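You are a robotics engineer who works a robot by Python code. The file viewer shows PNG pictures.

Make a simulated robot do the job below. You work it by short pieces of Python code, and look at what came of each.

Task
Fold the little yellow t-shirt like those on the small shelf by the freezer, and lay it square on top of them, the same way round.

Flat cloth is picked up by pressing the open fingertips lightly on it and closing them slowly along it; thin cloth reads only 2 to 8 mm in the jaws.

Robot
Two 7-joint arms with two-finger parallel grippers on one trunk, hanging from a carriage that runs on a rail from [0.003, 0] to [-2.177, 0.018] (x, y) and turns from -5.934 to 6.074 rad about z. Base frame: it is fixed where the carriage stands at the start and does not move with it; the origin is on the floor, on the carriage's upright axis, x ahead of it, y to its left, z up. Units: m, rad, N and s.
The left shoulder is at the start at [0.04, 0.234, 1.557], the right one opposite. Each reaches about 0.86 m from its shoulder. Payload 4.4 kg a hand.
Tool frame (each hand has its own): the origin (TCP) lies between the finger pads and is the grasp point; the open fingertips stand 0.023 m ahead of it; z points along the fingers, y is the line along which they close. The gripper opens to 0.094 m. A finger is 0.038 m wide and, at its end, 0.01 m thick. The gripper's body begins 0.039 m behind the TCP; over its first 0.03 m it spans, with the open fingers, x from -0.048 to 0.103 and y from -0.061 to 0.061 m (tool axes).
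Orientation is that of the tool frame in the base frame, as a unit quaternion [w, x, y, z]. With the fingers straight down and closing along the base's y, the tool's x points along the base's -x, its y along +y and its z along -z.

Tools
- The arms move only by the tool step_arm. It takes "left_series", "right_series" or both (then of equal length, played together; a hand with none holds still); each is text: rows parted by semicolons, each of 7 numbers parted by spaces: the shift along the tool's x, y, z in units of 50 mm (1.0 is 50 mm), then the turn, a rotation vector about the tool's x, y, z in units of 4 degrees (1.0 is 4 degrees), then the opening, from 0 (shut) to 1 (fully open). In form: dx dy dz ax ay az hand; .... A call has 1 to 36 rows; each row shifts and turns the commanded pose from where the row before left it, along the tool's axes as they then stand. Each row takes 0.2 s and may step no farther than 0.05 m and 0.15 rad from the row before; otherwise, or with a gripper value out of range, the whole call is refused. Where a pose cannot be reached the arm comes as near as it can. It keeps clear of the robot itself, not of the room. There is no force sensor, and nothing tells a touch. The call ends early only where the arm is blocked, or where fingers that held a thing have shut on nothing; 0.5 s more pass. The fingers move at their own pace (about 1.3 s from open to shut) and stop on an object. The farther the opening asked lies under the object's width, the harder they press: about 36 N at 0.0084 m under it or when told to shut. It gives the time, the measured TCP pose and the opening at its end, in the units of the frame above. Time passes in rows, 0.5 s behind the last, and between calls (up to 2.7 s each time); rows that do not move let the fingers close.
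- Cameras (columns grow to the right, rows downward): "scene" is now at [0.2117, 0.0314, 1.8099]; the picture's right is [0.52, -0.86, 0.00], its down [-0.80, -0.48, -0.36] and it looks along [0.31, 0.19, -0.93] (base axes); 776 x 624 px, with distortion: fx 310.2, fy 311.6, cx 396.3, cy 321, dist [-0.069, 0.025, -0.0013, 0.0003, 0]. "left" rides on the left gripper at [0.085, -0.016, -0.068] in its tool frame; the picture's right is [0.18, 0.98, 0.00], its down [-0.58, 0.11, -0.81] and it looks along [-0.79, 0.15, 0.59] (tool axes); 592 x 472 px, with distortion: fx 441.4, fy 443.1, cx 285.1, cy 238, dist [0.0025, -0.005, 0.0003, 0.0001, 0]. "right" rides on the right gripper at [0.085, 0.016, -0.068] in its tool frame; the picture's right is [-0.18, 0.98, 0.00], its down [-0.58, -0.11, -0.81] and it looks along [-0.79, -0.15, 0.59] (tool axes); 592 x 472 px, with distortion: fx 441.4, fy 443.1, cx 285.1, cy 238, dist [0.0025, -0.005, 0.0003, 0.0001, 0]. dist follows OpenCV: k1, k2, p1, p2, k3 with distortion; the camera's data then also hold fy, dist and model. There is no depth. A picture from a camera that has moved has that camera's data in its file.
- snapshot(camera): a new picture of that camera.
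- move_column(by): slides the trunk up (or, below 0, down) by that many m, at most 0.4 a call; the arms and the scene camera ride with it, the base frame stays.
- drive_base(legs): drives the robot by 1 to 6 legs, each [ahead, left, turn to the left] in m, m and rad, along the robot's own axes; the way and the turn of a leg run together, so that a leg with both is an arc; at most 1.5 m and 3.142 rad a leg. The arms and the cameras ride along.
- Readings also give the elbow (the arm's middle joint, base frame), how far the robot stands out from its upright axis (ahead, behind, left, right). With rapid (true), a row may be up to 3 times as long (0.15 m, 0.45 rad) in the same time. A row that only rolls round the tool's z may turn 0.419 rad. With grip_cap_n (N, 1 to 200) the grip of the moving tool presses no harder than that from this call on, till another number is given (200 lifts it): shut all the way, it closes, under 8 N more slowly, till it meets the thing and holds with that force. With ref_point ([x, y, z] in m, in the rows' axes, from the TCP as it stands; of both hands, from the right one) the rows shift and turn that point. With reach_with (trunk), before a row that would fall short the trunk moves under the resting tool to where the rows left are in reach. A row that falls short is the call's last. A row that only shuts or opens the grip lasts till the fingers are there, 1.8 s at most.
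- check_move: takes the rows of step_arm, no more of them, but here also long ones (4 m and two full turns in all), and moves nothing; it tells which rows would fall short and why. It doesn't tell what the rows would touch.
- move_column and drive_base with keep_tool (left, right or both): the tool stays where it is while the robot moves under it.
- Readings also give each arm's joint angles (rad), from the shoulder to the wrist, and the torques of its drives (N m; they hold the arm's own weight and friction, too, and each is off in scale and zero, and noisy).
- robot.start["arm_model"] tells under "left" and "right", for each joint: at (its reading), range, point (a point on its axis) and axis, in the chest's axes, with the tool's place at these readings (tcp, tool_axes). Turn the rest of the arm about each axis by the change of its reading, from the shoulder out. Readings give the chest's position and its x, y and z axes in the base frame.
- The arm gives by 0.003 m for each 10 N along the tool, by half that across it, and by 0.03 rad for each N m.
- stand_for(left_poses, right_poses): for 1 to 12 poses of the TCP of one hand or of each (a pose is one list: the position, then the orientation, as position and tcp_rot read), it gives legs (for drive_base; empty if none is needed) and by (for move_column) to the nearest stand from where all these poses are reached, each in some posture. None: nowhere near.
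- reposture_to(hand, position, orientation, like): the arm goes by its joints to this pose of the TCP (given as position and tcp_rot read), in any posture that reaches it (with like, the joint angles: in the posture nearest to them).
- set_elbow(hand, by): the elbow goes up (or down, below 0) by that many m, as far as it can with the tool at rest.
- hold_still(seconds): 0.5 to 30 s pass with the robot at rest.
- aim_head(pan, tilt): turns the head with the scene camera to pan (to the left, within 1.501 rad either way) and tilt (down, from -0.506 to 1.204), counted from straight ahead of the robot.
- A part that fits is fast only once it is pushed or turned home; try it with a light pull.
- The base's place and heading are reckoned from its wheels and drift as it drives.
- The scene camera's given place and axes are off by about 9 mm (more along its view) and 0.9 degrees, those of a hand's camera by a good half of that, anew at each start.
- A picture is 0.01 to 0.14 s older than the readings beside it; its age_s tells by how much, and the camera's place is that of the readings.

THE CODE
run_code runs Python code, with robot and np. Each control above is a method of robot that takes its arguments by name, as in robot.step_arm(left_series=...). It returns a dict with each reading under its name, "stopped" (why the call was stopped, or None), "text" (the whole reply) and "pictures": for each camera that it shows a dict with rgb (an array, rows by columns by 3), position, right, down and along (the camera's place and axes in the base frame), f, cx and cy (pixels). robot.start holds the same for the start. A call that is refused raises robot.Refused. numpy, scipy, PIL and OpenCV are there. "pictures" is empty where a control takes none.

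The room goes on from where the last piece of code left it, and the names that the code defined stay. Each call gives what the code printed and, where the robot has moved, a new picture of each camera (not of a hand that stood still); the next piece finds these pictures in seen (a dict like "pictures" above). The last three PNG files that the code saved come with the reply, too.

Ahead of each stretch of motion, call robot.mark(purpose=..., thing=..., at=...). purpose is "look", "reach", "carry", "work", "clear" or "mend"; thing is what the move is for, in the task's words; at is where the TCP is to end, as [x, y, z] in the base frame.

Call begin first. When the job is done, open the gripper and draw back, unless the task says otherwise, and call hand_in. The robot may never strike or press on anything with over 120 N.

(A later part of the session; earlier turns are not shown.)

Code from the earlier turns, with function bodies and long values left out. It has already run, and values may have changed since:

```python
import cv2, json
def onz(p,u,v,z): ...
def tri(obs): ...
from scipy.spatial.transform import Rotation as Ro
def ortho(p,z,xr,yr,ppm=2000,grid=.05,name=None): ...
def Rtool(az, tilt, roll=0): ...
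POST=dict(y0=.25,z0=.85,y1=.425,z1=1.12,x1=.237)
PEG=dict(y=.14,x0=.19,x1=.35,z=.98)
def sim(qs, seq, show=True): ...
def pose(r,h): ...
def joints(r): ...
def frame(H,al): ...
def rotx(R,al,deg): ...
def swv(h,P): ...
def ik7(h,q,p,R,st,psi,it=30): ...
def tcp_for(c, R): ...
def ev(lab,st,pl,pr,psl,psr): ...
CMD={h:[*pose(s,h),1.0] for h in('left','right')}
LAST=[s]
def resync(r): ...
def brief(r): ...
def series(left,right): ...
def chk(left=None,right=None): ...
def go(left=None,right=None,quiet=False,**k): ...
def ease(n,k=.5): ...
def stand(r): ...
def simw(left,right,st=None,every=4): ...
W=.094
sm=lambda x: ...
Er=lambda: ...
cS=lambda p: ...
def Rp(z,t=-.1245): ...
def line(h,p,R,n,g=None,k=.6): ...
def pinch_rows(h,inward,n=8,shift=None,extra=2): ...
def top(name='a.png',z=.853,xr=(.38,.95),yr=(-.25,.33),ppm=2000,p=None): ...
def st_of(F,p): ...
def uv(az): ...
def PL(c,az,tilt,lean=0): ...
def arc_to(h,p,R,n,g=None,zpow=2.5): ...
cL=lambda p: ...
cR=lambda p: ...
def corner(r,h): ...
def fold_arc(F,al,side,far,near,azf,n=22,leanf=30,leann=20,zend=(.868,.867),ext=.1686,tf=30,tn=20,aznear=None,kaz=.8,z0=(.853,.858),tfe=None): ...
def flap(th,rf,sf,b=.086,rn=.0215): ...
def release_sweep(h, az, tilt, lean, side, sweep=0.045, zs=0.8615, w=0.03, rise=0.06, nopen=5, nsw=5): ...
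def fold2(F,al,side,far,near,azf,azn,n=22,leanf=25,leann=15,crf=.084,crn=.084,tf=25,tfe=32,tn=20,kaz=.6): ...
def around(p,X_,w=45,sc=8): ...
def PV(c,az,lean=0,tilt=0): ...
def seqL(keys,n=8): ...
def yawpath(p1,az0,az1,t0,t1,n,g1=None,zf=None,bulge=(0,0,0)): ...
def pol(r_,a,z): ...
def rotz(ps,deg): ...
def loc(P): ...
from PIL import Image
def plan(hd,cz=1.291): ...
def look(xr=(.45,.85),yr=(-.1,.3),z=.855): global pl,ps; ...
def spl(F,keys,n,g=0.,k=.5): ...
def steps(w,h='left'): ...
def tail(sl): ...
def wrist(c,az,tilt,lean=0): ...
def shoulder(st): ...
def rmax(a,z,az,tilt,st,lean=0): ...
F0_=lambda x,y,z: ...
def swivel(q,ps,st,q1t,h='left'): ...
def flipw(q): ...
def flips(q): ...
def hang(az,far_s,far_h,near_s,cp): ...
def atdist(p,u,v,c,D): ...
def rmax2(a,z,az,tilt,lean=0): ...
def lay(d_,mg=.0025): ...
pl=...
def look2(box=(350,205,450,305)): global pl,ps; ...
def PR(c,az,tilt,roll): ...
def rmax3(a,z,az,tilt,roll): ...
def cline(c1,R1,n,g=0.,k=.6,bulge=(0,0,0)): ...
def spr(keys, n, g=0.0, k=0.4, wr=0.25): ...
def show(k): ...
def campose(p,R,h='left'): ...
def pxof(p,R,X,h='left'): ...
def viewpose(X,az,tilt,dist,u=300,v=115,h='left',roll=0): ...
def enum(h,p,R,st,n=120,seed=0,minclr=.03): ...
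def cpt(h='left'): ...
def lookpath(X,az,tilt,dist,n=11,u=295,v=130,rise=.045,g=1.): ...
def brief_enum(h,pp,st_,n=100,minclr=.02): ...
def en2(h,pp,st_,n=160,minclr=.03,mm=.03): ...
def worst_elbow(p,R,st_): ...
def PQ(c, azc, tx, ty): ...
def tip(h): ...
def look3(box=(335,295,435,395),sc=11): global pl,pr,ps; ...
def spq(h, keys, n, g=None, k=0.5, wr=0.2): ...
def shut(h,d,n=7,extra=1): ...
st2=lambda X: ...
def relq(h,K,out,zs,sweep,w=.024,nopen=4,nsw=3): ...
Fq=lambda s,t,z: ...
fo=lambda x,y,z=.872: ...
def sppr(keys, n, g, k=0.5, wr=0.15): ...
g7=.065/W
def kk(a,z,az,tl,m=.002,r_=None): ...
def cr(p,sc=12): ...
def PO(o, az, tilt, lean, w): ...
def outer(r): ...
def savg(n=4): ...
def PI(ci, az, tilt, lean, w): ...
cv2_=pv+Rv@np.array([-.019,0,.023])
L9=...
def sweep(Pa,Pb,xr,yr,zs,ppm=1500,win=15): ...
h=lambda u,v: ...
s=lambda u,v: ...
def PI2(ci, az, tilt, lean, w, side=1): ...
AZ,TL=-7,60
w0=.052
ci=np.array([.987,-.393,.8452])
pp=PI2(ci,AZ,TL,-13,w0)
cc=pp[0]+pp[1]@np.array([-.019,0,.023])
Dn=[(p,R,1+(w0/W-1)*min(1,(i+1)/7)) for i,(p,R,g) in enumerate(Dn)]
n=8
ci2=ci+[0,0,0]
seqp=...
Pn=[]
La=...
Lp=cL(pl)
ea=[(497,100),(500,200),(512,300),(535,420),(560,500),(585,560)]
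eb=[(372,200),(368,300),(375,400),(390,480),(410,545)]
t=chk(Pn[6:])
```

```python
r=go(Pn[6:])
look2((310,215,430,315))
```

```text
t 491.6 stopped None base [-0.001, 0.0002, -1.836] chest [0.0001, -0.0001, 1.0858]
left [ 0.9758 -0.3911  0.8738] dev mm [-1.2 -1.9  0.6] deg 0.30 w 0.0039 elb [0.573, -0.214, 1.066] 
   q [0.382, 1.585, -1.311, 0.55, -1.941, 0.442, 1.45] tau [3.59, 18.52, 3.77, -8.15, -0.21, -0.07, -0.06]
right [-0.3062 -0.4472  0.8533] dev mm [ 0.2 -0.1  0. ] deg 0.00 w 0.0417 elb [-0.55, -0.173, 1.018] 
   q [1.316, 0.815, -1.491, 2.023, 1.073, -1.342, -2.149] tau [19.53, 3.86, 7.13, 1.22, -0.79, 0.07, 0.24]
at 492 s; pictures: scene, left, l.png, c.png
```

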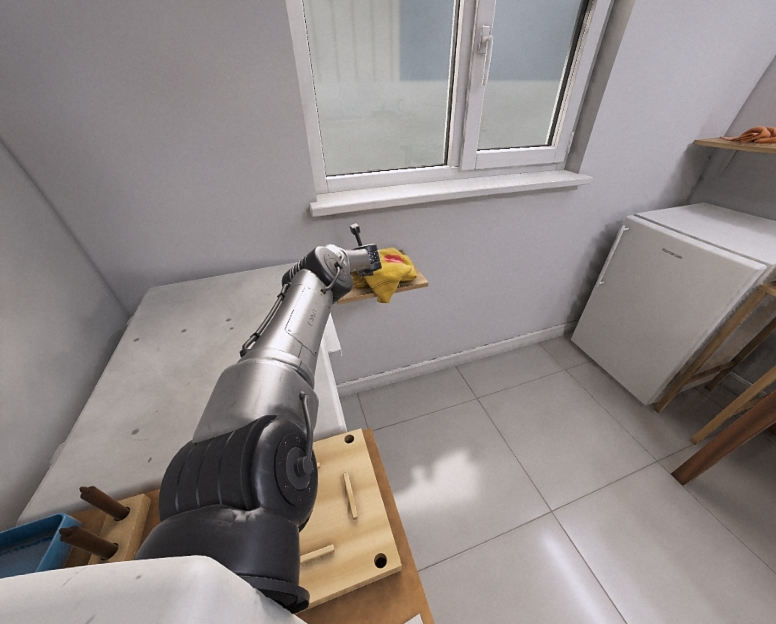

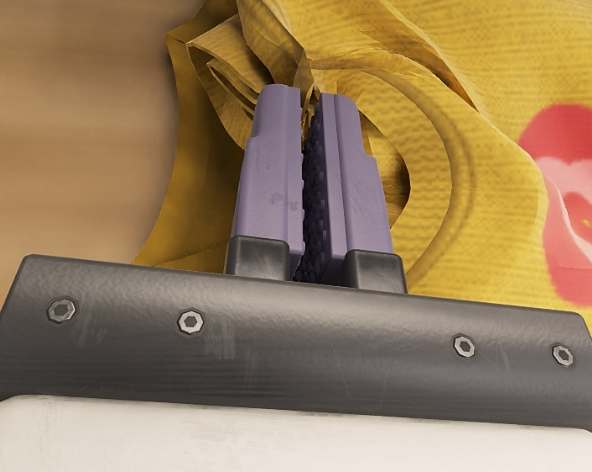

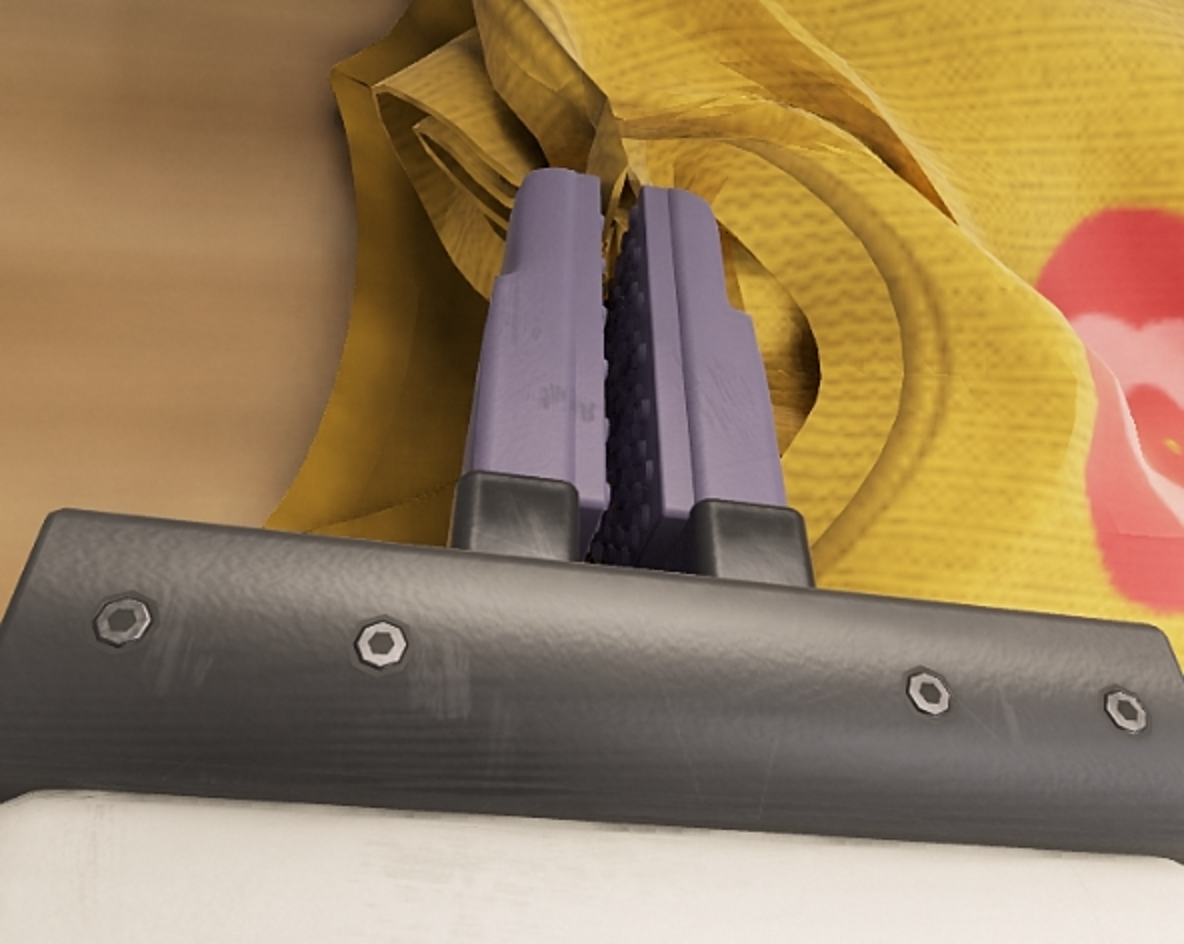

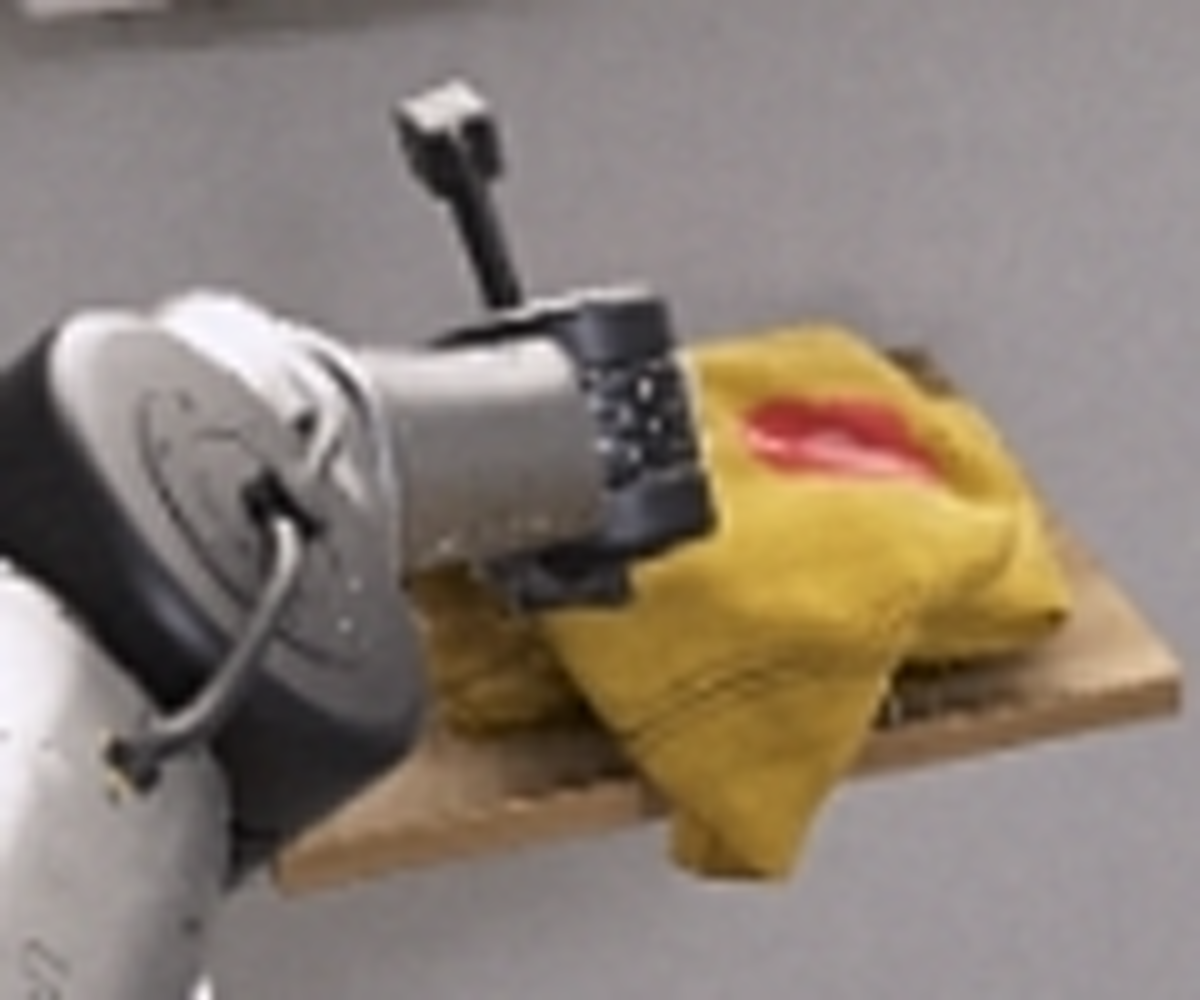

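```python
c0=cpt()
K=[(*c0,-7,60,0),(.992,-.352,.871,-6,60,0),(.998,-.26,.889,-4,58,0),(.99,-.15,.885,2,55,0),(.955,-.05,.874,12,52,0),(.895,.01,.868,24,48,0)]
Lw=spr(K,22,0.)
print(steps(Lw));t=chk(Lw);q=simw(Lw,None,every=4)
if 'every row' in t:
    robot.mark(purpose='mend',thing='little yellow t-shirt (take it back to the lid)',at=[float(v) for v in Lw[-1][0]])
    r=go(Lw)
    look2((310,215,430,315))
```

```text
(np.float64(0.0246), 0.045)
check: every row is in reach
0       err 0.000 0.000 arms 0.345 L lid 0.113 R table 0.056 elb [ 0.58 -0.21  1.08] [-0.55 -0.17  1.02] [ 0.4  1.6 -1.3  0.6 -1.9  0.4  1.5] [ 1.3  0.8 -1.5  2.   1.1 -1.3 -2.1]
4       err 0.000 0.000 arms 0.345 L lid 0.084 R table 0.056 elb [ 0.58 -0.18  1.14] [-0.55 -0.17  1.02] [ 0.3  1.8 -1.6  0.8 -1.9  0.3  1.7] [ 1.3  0.8 -1.5  2.   1.1 -1.3 -2.1]
8       err 0.000 0.000 arms 0.345 L lid 0.073 R table 0.056 elb [ 0.58 -0.16  1.17] [-0.55 -0.17  1.02] [ 0.3  1.9 -1.8  0.9 -1.9  0.2  2. ] [ 1.3  0.8 -1.5  2.   1.1 -1.3 -2.1]
12      err 0.000 0.000 arms 0.345 L lid 0.070 R table 0.056 elb [ 0.58 -0.12  1.19] [-0.55 -0.17  1.02] [ 0.5  2.  -2.1  1.  -2.1  0.1  2.1] [ 1.3  0.8 -1.5  2.   1.1 -1.3 -2.1]
16      err 0.000 0.000 arms 0.345 L lid 0.063 R table 0.056 elb [ 0.57 -0.07  1.21] [-0.55 -0.17  1.02] [ 0.7  2.1 -2.2  1.2 -2.1  0.2  2.2] [ 1.3  0.8 -1.5  2.   1.1 -1.3 -2.1]
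20      err 0.000 0.000 arms 0.345 L lid 0.061 R table 0.056 elb [ 0.56 -0.05  1.24] [-0.55 -0.17  1.02] [ 0.6  2.2 -2.2  1.4 -2.1  0.3  2.2] [ 1.3  0.8 -1.5  2.   1.1 -1.3 -2.1]
21      err 0.000 0.000 arms 0.345 L lid 0.061 R table 0.056 elb [ 0.55 -0.05  1.24] [-0.55 -0.17  1.02] [ 0.6  2.2 -2.2  1.4 -2.1  0.3  2.2] [ 1.3  0.8 -1.5  2.   1.1 -1.3 -2.1]
worst [0.0002 0.    ] [0.3447 0.0607 0.0558]
t 496.5 stopped None base [-0.001, 0.0002, -1.836] chest [-0.0001, 0.0001, 1.0874]
left [0.8907 0.0074 0.8982] dev mm [-0.3 -0.8  0.7] deg 0.23 w 0.0045 elb [0.553, -0.04, 1.242] 
   q [0.67, 2.238, -2.22, 1.414, -2.073, 0.344, 2.21] tau [-14.56, 12.55, 0.68, -8.25, -0.06, 0.51, -0.05]
right [-0.3065 -0.4469  0.8532] dev mm [-0.1  0.2 -0.1] deg 0.00 w 0.0417 elb [-0.55, -0.173, 1.019] 
   q [1.312, 0.815, -1.492, 2.021, 1.072, -1.34, -2.149] tau [20.15, 3.46, 7.27, 1.38, -0.74, 0.07, 0.19]
at 497 s; pictures: scene, left, l.png, c.png
```

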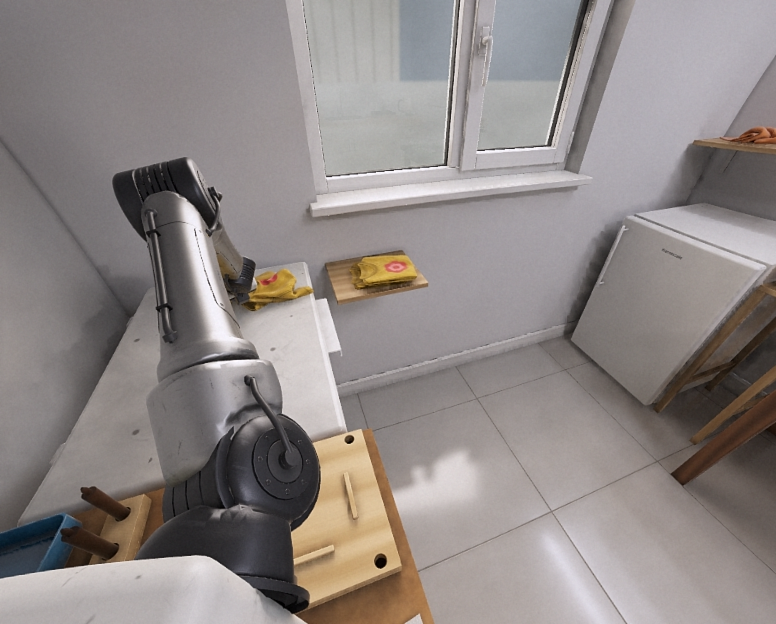

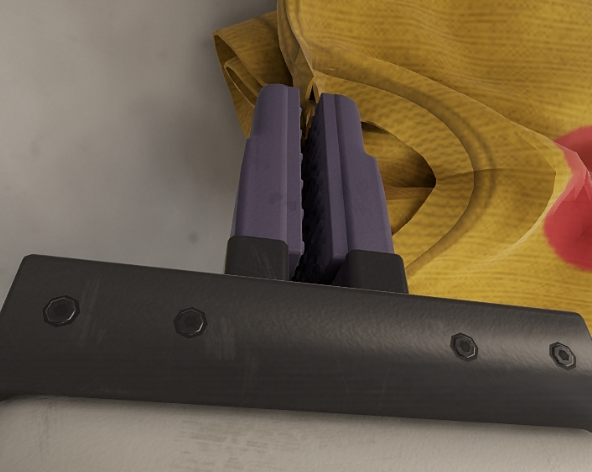

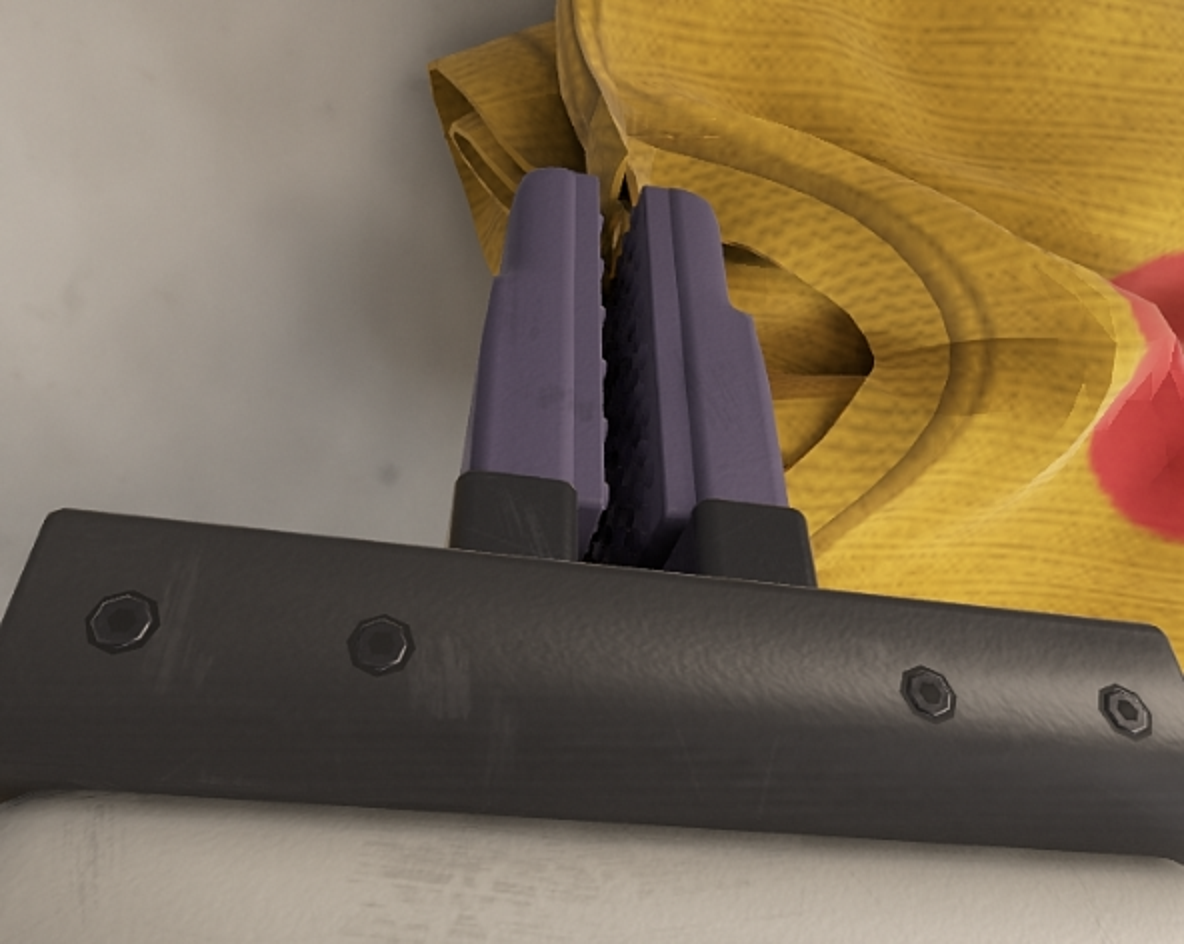

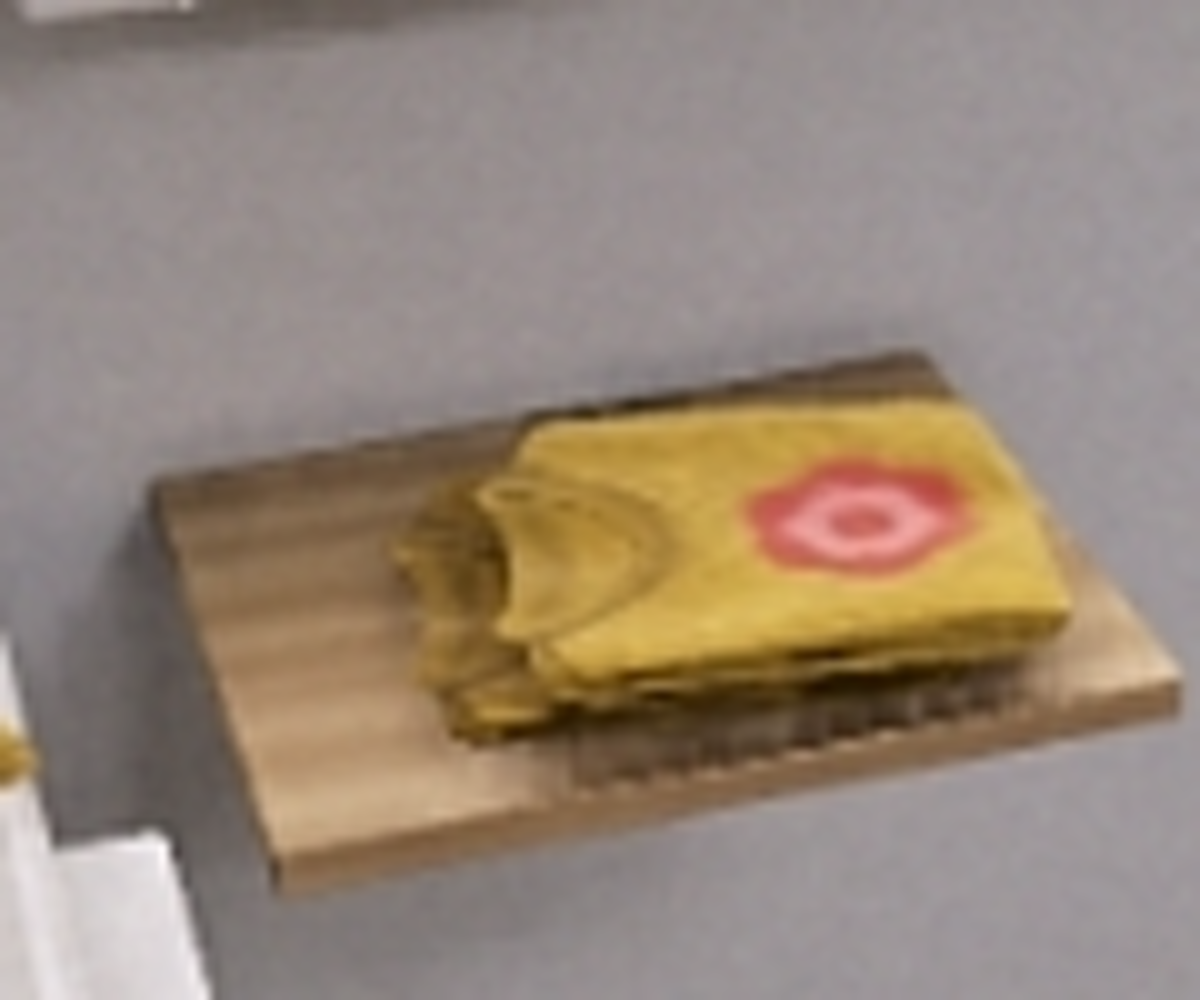

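```python
S10=savg()
x0,y0,x1,y1=230,255,325,320
im=cv2.resize(S10['rgb'][y0:y1,x0:x1],None,fx=12,fy=12,interpolation=cv2.INTER_LANCZOS4);Image.fromarray(im).save('c.png')
ortho(S10,.86,(.80,1.12),(-.26,.06),2500,.05,'o.png')
a=ortho(S10,.831,(.84,1.12),(-.62,-.30),2200,.05);b=ortho(S10,.812,(.84,1.12),(-.62,-.30),2200,.05)
Image.fromarray(np.hstack([a,b])).save('o2.png')
print(POST,PEG)
```

```text
{'y0': 0.249, 'z0': 0.85, 'y1': 0.395, 'z1': 1.127, 'x1': 0.237} {'y': 0.146, 'x0': 0.19, 'x1': 0.35, 'z': 0.965}
at 497 s; pictures: c.png, o.png, o2.png
```

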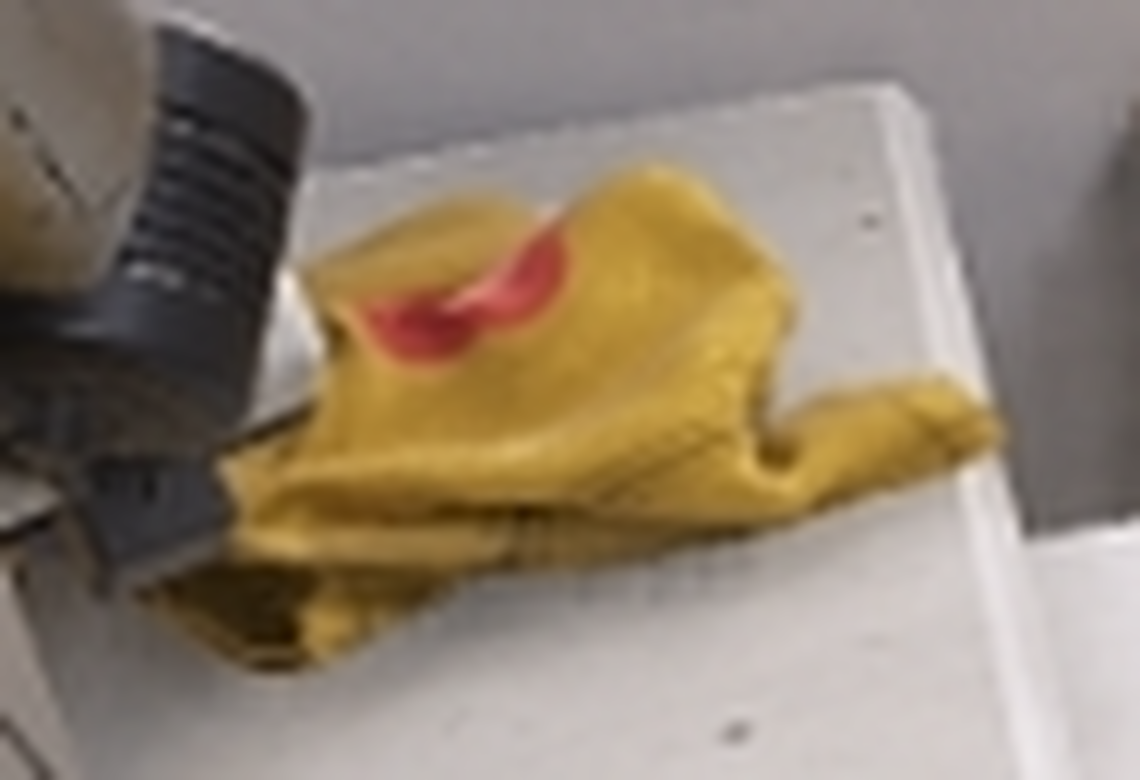

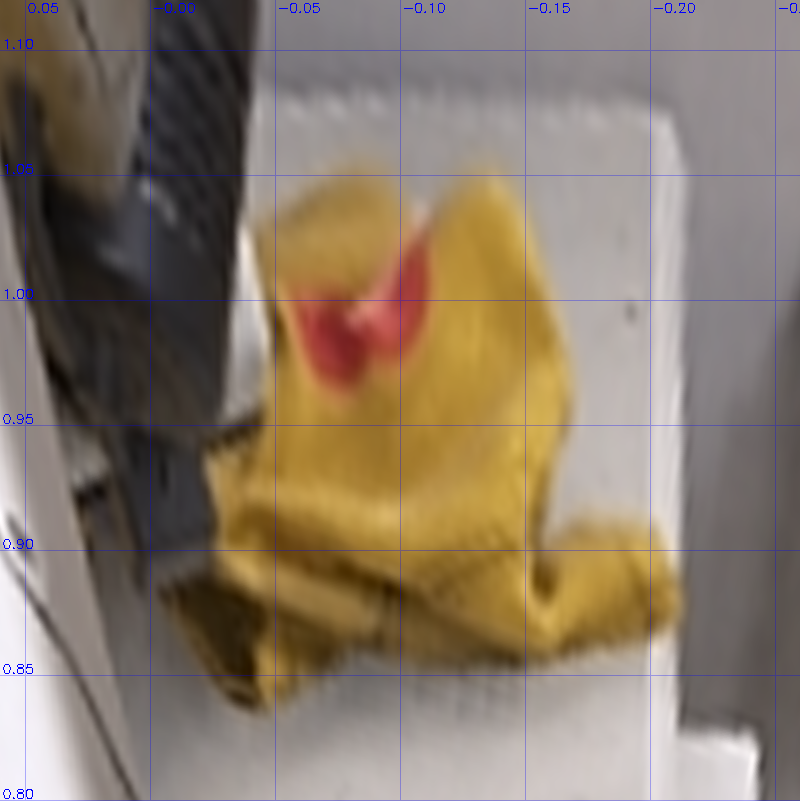

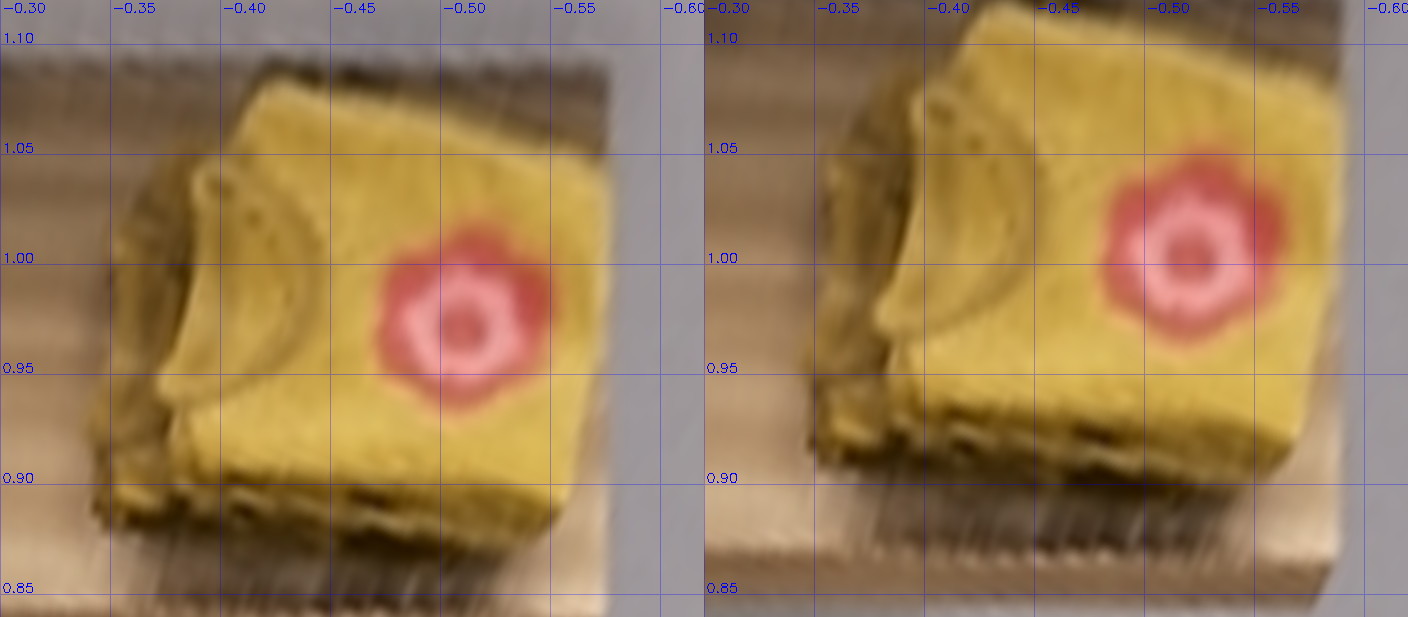

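```python
r=LAST[0];q0=joints(r)
def flip_poses(O_,phi,f,tl=22,tr=-6,lean_end=(-18,-24),hw=.064):
    U_=uv(phi);V_=uv(phi+90);th=np.pi*f;rad=.165
    s_=.02+rad-rad*np.cos(th);z=.852+.02*f+.9*rad*np.sin(th)
    cl=np.array([*O_,0])+U_*s_+V_*hw+[0,0,z];cr=cl-2*hw*V_
    # az=phi-90: lean>0 tips the hand's top backward (toward -s)
    return PL(cl,phi-90,tl,-4+(4-lean_end[0])*sm(f)),PL(cr,phi-90,tr,-4+(4-lean_end[1])*sm(f))
def best_post(h_,pp,st_,n=60):
    s_=enum(h_,*pp,st_,n=n,minclr=.02);return sorted(s_,key=lambda x:-x[0])
res=[]
for phi,O_ in ((45,(.52,-.10)),(60,(.56,-.13)),(75,(.59,-.145)),(90,(.62,-.15))):
  for st_ in ((10,1.22),(22,1.22),(22,1.30),(32,1.22)):
    a,b=flip_poses(O_,phi,0)
    sl=best_post('left',a,st_,30);sr=best_post('right',b,st_,30)
    if not sl or not sr: print(phi,st_,'no start',len(sl),len(sr));continue
    bestv=None
    for xl in sl[:2]:
      for xr_ in sr[:2]:
        q,o=sim({'left':np.array(xl[1]),'right':np.array(xr_[1])},[('',st_,*flip_poses(O_,phi,f)) for f in np.linspace(0,1,13)],show=False)
        v=(round(o[:,:2].max(),3),o[:,:2].max(0).round(3).tolist(),o[:,2:].min(0).round(3).tolist(),xl[1],xr_[1])
        if bestv is None or (v[0],-v[2][0])<(bestv[0],-bestv[2][0]): bestv=v
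    print(phi,st_,bestv[1:])
```

```text
45 (10, 1.22) ([0.0, 0.06], [0.005, 0.016, 0.054], [1.25, 0.09, -1.72, 1.52, -2.03, 1.02, 0.59], [0.83, 0.57, -0.91, 1.49, 1.06, -1.76, -1.49])
45 (22, 1.22) ([0.023, 0.009], [0.007, 0.029, 0.056], [1.15, -0.14, -1.61, 1.32, -2.04, 1.1, 0.35], [0.61, 0.82, -0.7, 1.69, 1.1, -1.75, -1.4])
45 (22, 1.3) ([0.052, 0.035], [0.007, 0.056, 0.056], [1.03, -0.17, -1.67, 1.15, -2.09, 0.98, 0.26], [0.53, 0.75, -0.72, 1.55, -2.14, 1.61, 1.66])
45 (32, 1.22) ([0.057, 0.0], [0.007, 0.046, 0.056], [1.19, -0.34, -1.72, 1.15, -1.91, 1.03, 0.22], [0.24, 0.89, -0.26, 1.83, 1.06, -1.81, -1.4])
60 (10, 1.22) ([0.0, 0.064], [-0.007, -0.003, 0.047], [1.04, -0.05, -1.42, 1.35, -2.31, 1.26, 0.69], [0.79, 0.41, -0.64, 1.29, 0.8, -1.89, -1.98])
60 (22, 1.22) ([0.0, 0.017], [0.006, 0.037, 0.056], [1.1, -0.29, -1.55, 1.14, -2.19, 1.16, 0.57], [0.64, 0.73, -0.58, 1.51, -2.16, 1.83, 1.32])
60 (22, 1.3) ([0.006, 0.041], [-0.003, 0.056, 0.056], [0.99, -0.33, -1.62, 0.94, -2.22, 1.0, 0.49], [0.54, 0.63, -0.54, 1.36, 0.84, -1.71, -1.94])
60 (32, 1.22) no start 0 16
75 (10, 1.22) ([0.0, 0.051], [-0.011, 0.056, 0.056], [1.68, -0.38, -2.38, 1.2, -1.53, 0.61, 1.27], [0.9, 0.39, -0.73, 1.12, 0.81, -1.82, -2.29])
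75 (22, 1.22) no start 0 10
75 (22, 1.3) no start 0 11
75 (32, 1.22) no start 0 9
90 (10, 1.22) ([0.0, 0.029], [-0.006, 0.029, 0.056], [1.5, -0.38, -2.15, 0.99, -1.72, 0.89, 1.39], [0.99, 0.33, -0.81, 0.94, 0.81, -1.75, -2.59])
90 (22, 1.22) no start 0 9
90 (22, 1.3) no start 0 11
90 (32, 1.22) no start 0 13
at 497 s; pictures: none, as the robot has not moved
```

```python
def PH(c,azc,phi,out,back,side):
    # c: middle of the fingertip plane; top of hand tipped 'out' deg to its own side and 'back' deg toward -s
    U_=uv(phi);V_=uv(phi+90)
    Q=Ro.from_rotvec(np.radians(-out*side)*U_+np.radians(-back)*V_).as_matrix()
    R=Q@Rtool(azc,0,180);return np.array(c,float)-R[:,2]*.023,R
def flip2(O_,phi,f,mode,oL,oR,bL,bR,hw=.06,b0=-4):
    U_=uv(phi);V_=uv(phi+90);th=np.pi*f;rad=.165
    c=np.array([*O_,0])+U_*(.02+rad-rad*np.cos(th))+[0,0,.855+.02*f+.9*rad*np.sin(th)]
    return PH(c+V_*hw,phi+90*mode,phi,oL,b0+(bL-b0)*sm(f),1),PH(c-V_*hw,phi-90,phi,oR,b0+(bR-b0)*sm(f),-1)
a,b=flip2((.45,-.05),10,1,1,8,12,30,30);print(a[1][:,2].round(2),b[1][:,2].round(2))
import time as _t
t0=_t.time()
for mode,oL,oR in ((1,4,14),(-1,24,12)):
  for phi,O_ in ((0,(.435,-.03)),(15,(.445,-.06)),(30,(.47,-.085))):
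    for st_ in ((0,1.25),(10,1.25),(18,1.25)):
        a,b=flip2(O_,phi,0,mode,oL,oR,35,35)
        sl=best_post('left',a,st_,24);sr=best_post('right',b,st_,16)
        if not sl or not sr: print(mode,phi,st_,'no start',len(sl),len(sr));continue
        bestv=None
        for xl in sl[:2]:
          for xr_ in sr[:2]:
            q,o=sim({'left':np.array(xl[1]),'right':np.array(xr_[1])},[('',st_,*flip2(O_,phi,f,mode,oL,oR,35,35)) for f in np.linspace(0,1,11)],show=False)
            v=(round(o[:,:2].max(),3),o[:,:2].max(0).round(3).tolist(),o[:,2:].min(0).round(3).tolist(),xl[1],xl[2],xr_[1])
            if bestv is None or (v[0],-v[2][0])<(bestv[0],-bestv[2][0]): bestv=v
        print(mode,phi,st_,bestv[1:])
print(_t.time()-t0)
```

```text
[ 0.51 -0.04 -0.86] [ 0.45  0.28 -0.85]
1 0 (0, 1.25) ([0.001, 0.0], [0.041, 0.03, 0.029], [1.77, 0.05, -2.52, 1.68, -1.25, 0.57, 2.9], [0.41, 0.23, 1.3], [1.71, 0.34, -2.45, 1.78, 1.76, -0.51, -0.36])
1 0 (10, 1.25) ([0.052, 0.0], [0.05, 0.03, 0.029], [1.76, -0.17, -2.52, 1.53, -1.02, 0.59, 2.66], [0.37, 0.22, 1.29], [1.76, 0.54, -2.54, 1.93, 1.55, -0.46, -0.14])
1 0 (18, 1.25) ([0.069, 0.0], [0.056, 0.03, 0.029], [1.75, -0.32, -2.52, 1.39, -0.88, 0.64, 2.49], [0.34, 0.21, 1.29], [1.64, 0.85, -2.36, 2.03, 1.34, -0.65, -0.05])
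1 15 (0, 1.25) no start 3 0
1 15 (10, 1.25) no start 1 0
1 15 (18, 1.25) ([0.045, 0.0], [0.049, 0.025, 0.044], [1.76, -0.38, -2.52, 1.39, -0.87, 0.6, 2.8], [0.34, 0.19, 1.29], [0.68, 0.97, -1.06, 1.93, 1.25, -1.34, -0.7])
1 30 (0, 1.25) ([0.0, 0.057], [0.027, 0.023, 0.025], [0.92, 0.25, -1.32, 1.62, 1.0, -1.57, 0.22], [0.34, 0.3, 1.03], [0.6, 0.25, -0.56, 1.48, -2.36, 1.93, 1.67])
1 30 (10, 1.25) ([0.0, 0.013], [0.047, 0.024, 0.029], [0.95, 0.05, -1.37, 1.46, 1.0, -1.56, 0.1], [0.31, 0.28, 1.04], [0.46, 0.4, -0.41, 1.65, -2.31, 1.95, 1.75])
1 30 (18, 1.25) ([0.024, 0.0], [0.05, 0.025, 0.033], [0.97, -0.1, -1.42, 1.33, 1.01, -1.54, 0.01], [0.28, 0.27, 1.04], [0.32, 0.5, -0.25, 1.77, -2.28, 1.96, 1.79])
-1 0 (0, 1.25) no start 1 0
-1 0 (10, 1.25) ([0.047, 0.0], [0.039, 0.026, 0.029], [1.74, -0.03, -2.54, 1.58, -0.56, 0.31, -1.03], [0.37, 0.27, 1.29], [1.76, 0.52, -2.54, 1.92, 1.55, -0.49, -0.12])
-1 0 (18, 1.25) ([0.062, 0.0], [0.039, 0.026, 0.029], [1.72, -0.19, -2.54, 1.45, -0.37, 0.4, -1.22], [0.34, 0.26, 1.28], [1.75, 0.74, -2.53, 2.03, 1.36, -0.56, 0.02])
-1 15 (0, 1.25) no start 0 0
-1 15 (10, 1.25) no start 0 1
-1 15 (18, 1.25) no start 0 3
-1 30 (0, 1.25) no start 0 1
-1 30 (10, 1.25) no start 0 1
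-1 30 (18, 1.25) no start 0 4
10.905511140823364
at 497 s; pictures: none, as the robot has not moved
```

```python
r=LAST[0];hold=PL([.895,.01,.868],24,48,0)
def opening(Oc,phi,f,az=None):
    U_=uv(phi);th=np.pi*f;rad=.17
    c=np.array([*Oc,0])-U_*(rad-rad*np.cos(th))+[0,0,.857+.01*f+.9*rad*np.sin(th)]
    return PH(c,phi-90,phi,6,10*np.sin(th)+0*f,1)
for st_ in ((-55,1.26),(-42,1.28),(-30,1.28)):
    print(st_)
    seq=[('',(h_,1.087),hold,None) for h_ in (-95,-85,-75)]+[('',(-75,z),hold,None) for z in np.linspace(1.087,st_[1],4)]+[('',(h_,st_[1]),hold,None) for h_ in np.linspace(-75,st_[0],4)]+[('hold',st_,hold,None)]
    seq+=[('press',st_,PL([.945,-.065,.855],35,55),None),('',st_,PL([.86,-.03,.855],0,38),None),('',st_,PL([.79,0,.855],-40,22),None),('rot',st_,PL([.73,.015,.855],-82,8),None)]
    seq+=[('f%.1f'%f if i%2==0 else '',st_,opening((.805,.02),5,f),None) for i,f in enumerate(np.linspace(0,1,9))]
    q,o=sim(joints(r),seq)
    print([worst_elbow(*s_[2],s_[1]) for s_ in seq[10:]])
```

```text
(-55, 1.26)
hold    err 0.000 0.000 arms 0.345 L lid 0.061 R table 0.262 elb [0.56 0.17 1.12] [-0.22 -0.53  1.19] [ 0.7  1.1 -1.   1.1 -2.7  1.1  1.6] [ 1.3  0.8 -1.5  2.   1.1 -1.3 -2.1]
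press   err 0.019 0.000 arms 0.345 L lid 0.049 R table 0.262 elb [ 0.53 -0.05  1.12] [-0.22 -0.53  1.19] [ 1.1  0.5 -1.2  0.1 -2.8  0.9  1.6] [ 1.3  0.8 -1.5  2.   1.1 -1.3 -2.1]
rot     err 0.124 0.000 arms 0.345 L lid 0.013 R table 0.262 elb [0.56 0.04 1.13] [-0.22 -0.53  1.19] [ 1.   0.8 -0.5  0.1 -2.1  1.4 -1.3] [ 1.3  0.8 -1.5  2.   1.1 -1.3 -2.1]
f0.0    err 0.063 0.000 arms 0.345 L lid 0.040 R table 0.262 elb [0.57 0.05 1.15] [-0.22 -0.53  1.19] [ 1.   0.8 -0.5  0.1 -2.1  1.3 -1.4] [ 1.3  0.8 -1.5  2.   1.1 -1.3 -2.1]
f0.2    err 0.150 0.000 arms 0.345 L lid 0.144 R table 0.262 elb [0.58 0.04 1.2 ] [-0.22 -0.53  1.19] [ 1.3  0.8 -0.6  0.1 -2.3  1.5 -1.3] [ 1.3  0.8 -1.5  2.   1.1 -1.3 -2.1]
f0.5    err 0.266 0.000 arms 0.345 L lid 0.179 R table 0.262 elb [0.58 0.01 1.22] [-0.22 -0.53  1.19] [ 1.4  0.8 -0.6  0.1 -2.4  1.7 -1.3] [ 1.3  0.8 -1.5  2.   1.1 -1.3 -2.1]
f0.8    err 0.348 0.000 arms 0.345 L lid 0.071 R table 0.262 elb [ 0.56 -0.02  1.17] [-0.22 -0.53  1.19] [ 1.2  0.6 -0.5  0.1 -2.4  1.7 -1.2] [ 1.3  0.8 -1.5  2.   1.1 -1.3 -2.1]
f1.0    err 0.326 0.000 arms 0.345 L lid -0.040 R table 0.262 elb [ 0.51 -0.02  1.07] [-0.22 -0.53  1.19] [ 0.9  0.5 -0.3  0.1 -2.3  1.5 -1.2] [ 1.3  0.8 -1.5  2.   1.1 -1.3 -2.1]
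[np.float64(0.186), np.float64(0.186), np.float64(-0.015), np.float64(0.213), np.float64(0.271), np.float64(0.286), np.float64(0.236), np.float64(0.271), np.float64(0.305), np.float64(0.333), np.float64(0.353), np.float64(0.363), np.float64(0.364), np.float64(0.362), np.float64(0.358)]
(-42, 1.28)
hold    err 0.000 0.000 arms 0.345 L lid 0.061 R table 0.241 elb [0.52 0.13 1.11] [-0.09 -0.57  1.21] [ 1.   0.7 -1.1  0.7 -2.8  1.   1.5] [ 1.3  0.8 -1.5  2.   1.1 -1.3 -2.1]
press   err 0.063 0.000 arms 0.345 L lid 0.064 R table 0.241 elb [0.51 0.04 1.13] [-0.09 -0.57  1.21] [ 1.1  0.5 -1.4  0.4 -2.8  1.1  1.7] [ 1.3  0.8 -1.5  2.   1.1 -1.3 -2.1]
rot     err 0.000 0.000 arms 0.345 L lid 0.061 R table 0.241 elb [0.53 0.26 1.17] [-0.09 -0.57  1.21] [ 1.   1.1 -1.4  1.3 -1.7  1.  -0.5] [ 1.3  0.8 -1.5  2.   1.1 -1.3 -2.1]
f0.0    err 0.000 0.000 arms 0.345 L lid 0.063 R table 0.241 elb [0.54 0.19 1.16] [-0.09 -0.57  1.21] [ 1.1  0.9 -1.4  0.8 -1.6  1.1 -0.9] [ 1.3  0.8 -1.5  2.   1.1 -1.3 -2.1]
f0.2    err 0.000 0.000 arms 0.345 L wall 0.093 R table 0.241 elb [0.53 0.28 1.22] [-0.09 -0.57  1.21] [ 1.2  1.2 -1.4  1.4 -1.7  1.2 -0.5] [ 1.3  0.8 -1.5  2.   1.1 -1.3 -2.1]
f0.5    err 0.000 0.000 arms 0.345 L wall 0.043 R table 0.241 elb [0.51 0.33 1.24] [-0.09 -0.57  1.21] [ 1.2  1.3 -1.4  2.  -1.9  1.3 -0.1] [ 1.3  0.8 -1.5  2.   1.1 -1.3 -2.1]
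f0.8    err 0.000 0.000 arms 0.345 L wall 0.045 R table 0.241 elb [0.51 0.33 1.23] [-0.09 -0.57  1.21] [ 1.1  1.3 -1.5  2.3 -2.   1.3  0.3] [ 1.3  0.8 -1.5  2.   1.1 -1.3 -2.1]
f1.0    err 0.000 0.000 arms 0.345 L table 0.040 R table 0.241 elb [0.51 0.31 1.18] [-0.09 -0.57  1.21] [ 1.   1.2 -1.6  2.2 -2.2  1.1  0.4] [ 1.3  0.8 -1.5  2.   1.1 -1.3 -2.1]
[np.float64(0.148), np.float64(0.148), np.float64(0.008), np.float64(0.188), np.float64(0.258), np.float64(0.277), np.float64(0.21), np.float64(0.258), np.float64(0.3), np.float64(0.333), np.float64(0.354), np.float64(0.363), np.float64(0.364), np.float64(0.362), np.float64(0.358)]
(-30, 1.28)
hold    err 0.020 0.000 arms 0.345 L lid 0.066 R table 0.197 elb [0.49 0.09 1.13] [ 0.03 -0.58  1.21] [ 1.1  0.3 -1.3  0.3 -2.7  0.9  1.4] [ 1.3  0.8 -1.5  2.   1.1 -1.3 -2.1]
press   err 0.105 0.000 arms 0.345 L lid 0.073 R table 0.197 elb [0.47 0.06 1.13] [ 0.03 -0.58  1.21] [ 1.2  0.2 -1.5  0.3 -2.8  1.   1.7] [ 1.3  0.8 -1.5  2.   1.1 -1.3 -2.1]
rot     err 0.000 0.000 arms 0.345 L lid 0.061 R table 0.197 elb [0.5  0.24 1.14] [ 0.03 -0.58  1.21] [ 1.1  0.7 -1.4  1.  -1.7  1.2 -0.6] [ 1.3  0.8 -1.5  2.   1.1 -1.3 -2.1]
f0.0    err 0.006 0.000 arms 0.345 L lid 0.064 R table 0.197 elb [0.49 0.09 1.15] [ 0.03 -0.58  1.21] [ 1.2  0.3 -1.3  0.1 -1.6  1.2 -1.2] [ 1.3  0.8 -1.5  2.   1.1 -1.3 -2.1]
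f0.2    err 0.079 0.000 arms 0.345 L lid 0.159 R table 0.197 elb [0.5  0.07 1.21] [ 0.03 -0.58  1.21] [ 1.4  0.3 -1.4  0.1 -1.7  1.3 -1.2] [ 1.3  0.8 -1.5  2.   1.1 -1.3 -2.1]
f0.5    err 0.191 0.000 arms 0.345 L lid 0.191 R table 0.197 elb [0.49 0.04 1.23] [ 0.03 -0.58  1.21] [ 1.4  0.2 -1.4  0.1 -1.7  1.5 -1.1] [ 1.3  0.8 -1.5  2.   1.1 -1.3 -2.1]
f0.8    err 0.267 0.000 arms 0.306 L lid 0.103 R table 0.197 elb [0.47 0.   1.18] [ 0.03 -0.58  1.21] [ 1.3  0.1 -1.4  0.1 -1.7  1.6 -1. ] [ 1.3  0.8 -1.5  2.   1.1 -1.3 -2.1]
f1.0    err 0.248 0.000 arms 0.294 L lid -0.032 R table 0.197 elb [0.43 0.01 1.1 ] [ 0.03 -0.58  1.21] [ 1.1  0.  -1.4  0.1 -1.6  1.4 -1. ] [ 1.3  0.8 -1.5  2.   1.1 -1.3 -2.1]
[np.float64(0.078), np.float64(0.078), np.float64(0.025), np.float64(0.129), np.float64(0.231), np.float64(0.257), np.float64(0.119), np.float64(0.228), np.float64(0.285), np.float64(0.324), np.float64(0.349), np.float64(0.361), np.float64(0.363), np.float64(0.361), np.float64(0.357)]
at 497 s; pictures: none, as the robot has not moved
```

```python
c0=cpt();AZ,TL=24,48
p0,R0,_=CMD['left'];ci=p0+R0@np.array([-.019,.002,.023])
Rl=[(*PI2(ci+[0,0,-.005],AZ,TL,0,.004),0.)]
for i in range(1,6):
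    fs=np.clip((i-1)/4,0,1);w_=.004+.036*fs
    Rl.append((*PI2(ci+[0,0,-.008],AZ,TL,0,w_),min(1,i/5*1.25)*.04/W))
c1=Rl[-1][0]+Rl[-1][1]@np.array([-.019,0,.023]);print(c1)
Up=sppr([(*c1,AZ,TL,0),(c1[0]-.003,c1[1]+.006,.895,25,48,0),(.91,-.005,.925,30,49,0),(.935,-.045,.93,35,50,0)],8,g7)
Up=[(p,R,.04/W+(g7-.04/W)*np.clip((i-1)/4,0,1)) for i,(p,R,g) in enumerate(Up)]
print(steps(Rl+Up));t=chk(Rl+Up)
if 'every row' in t:
    robot.mark(purpose='mend',thing='little yellow t-shirt (turn it on the lid)',at=[.94,-.05,.885])
    r=go(Rl+Up)
    look2((225,240,335,330))
    L11=cL(pl);ortho(L11,.868,(.82,1.08),(-.20,.08),3500,.02,'o.png')
```

```text
[0.8877 0.0264 0.86  ]
(np.float64(0.0244), 0.041)
check: every row is in reach
t 500.3 stopped None base [-0.0011, 0.0002, -1.836] chest [-0.0, -0.0001, 1.0868]
left [ 0.9298 -0.0499  0.9601] dev mm [-0.8 -1.8  0.8] deg 0.19 w 0.065 elb [0.556, -0.101, 1.2449] 
   q [0.435, 2.149, -2.007, 1.203, -1.391, 0.531, 1.761] tau [-10.3, 16.31, -0.21, -8.77, -0.36, 0.09, 0.0]
right [-0.3064 -0.4472  0.8534] dev mm [ 0.  -0.1  0.1] deg 0.00 w 0.0417 elb [-0.55, -0.173, 1.018] 
   q [1.314, 0.815, -1.492, 2.021, 1.072, -1.342, -2.149] tau [19.69, 3.83, 6.91, 1.28, -0.79, 0.1, 0.18]
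at 500 s; pictures: scene, left, l.png, c.png, o.png
```

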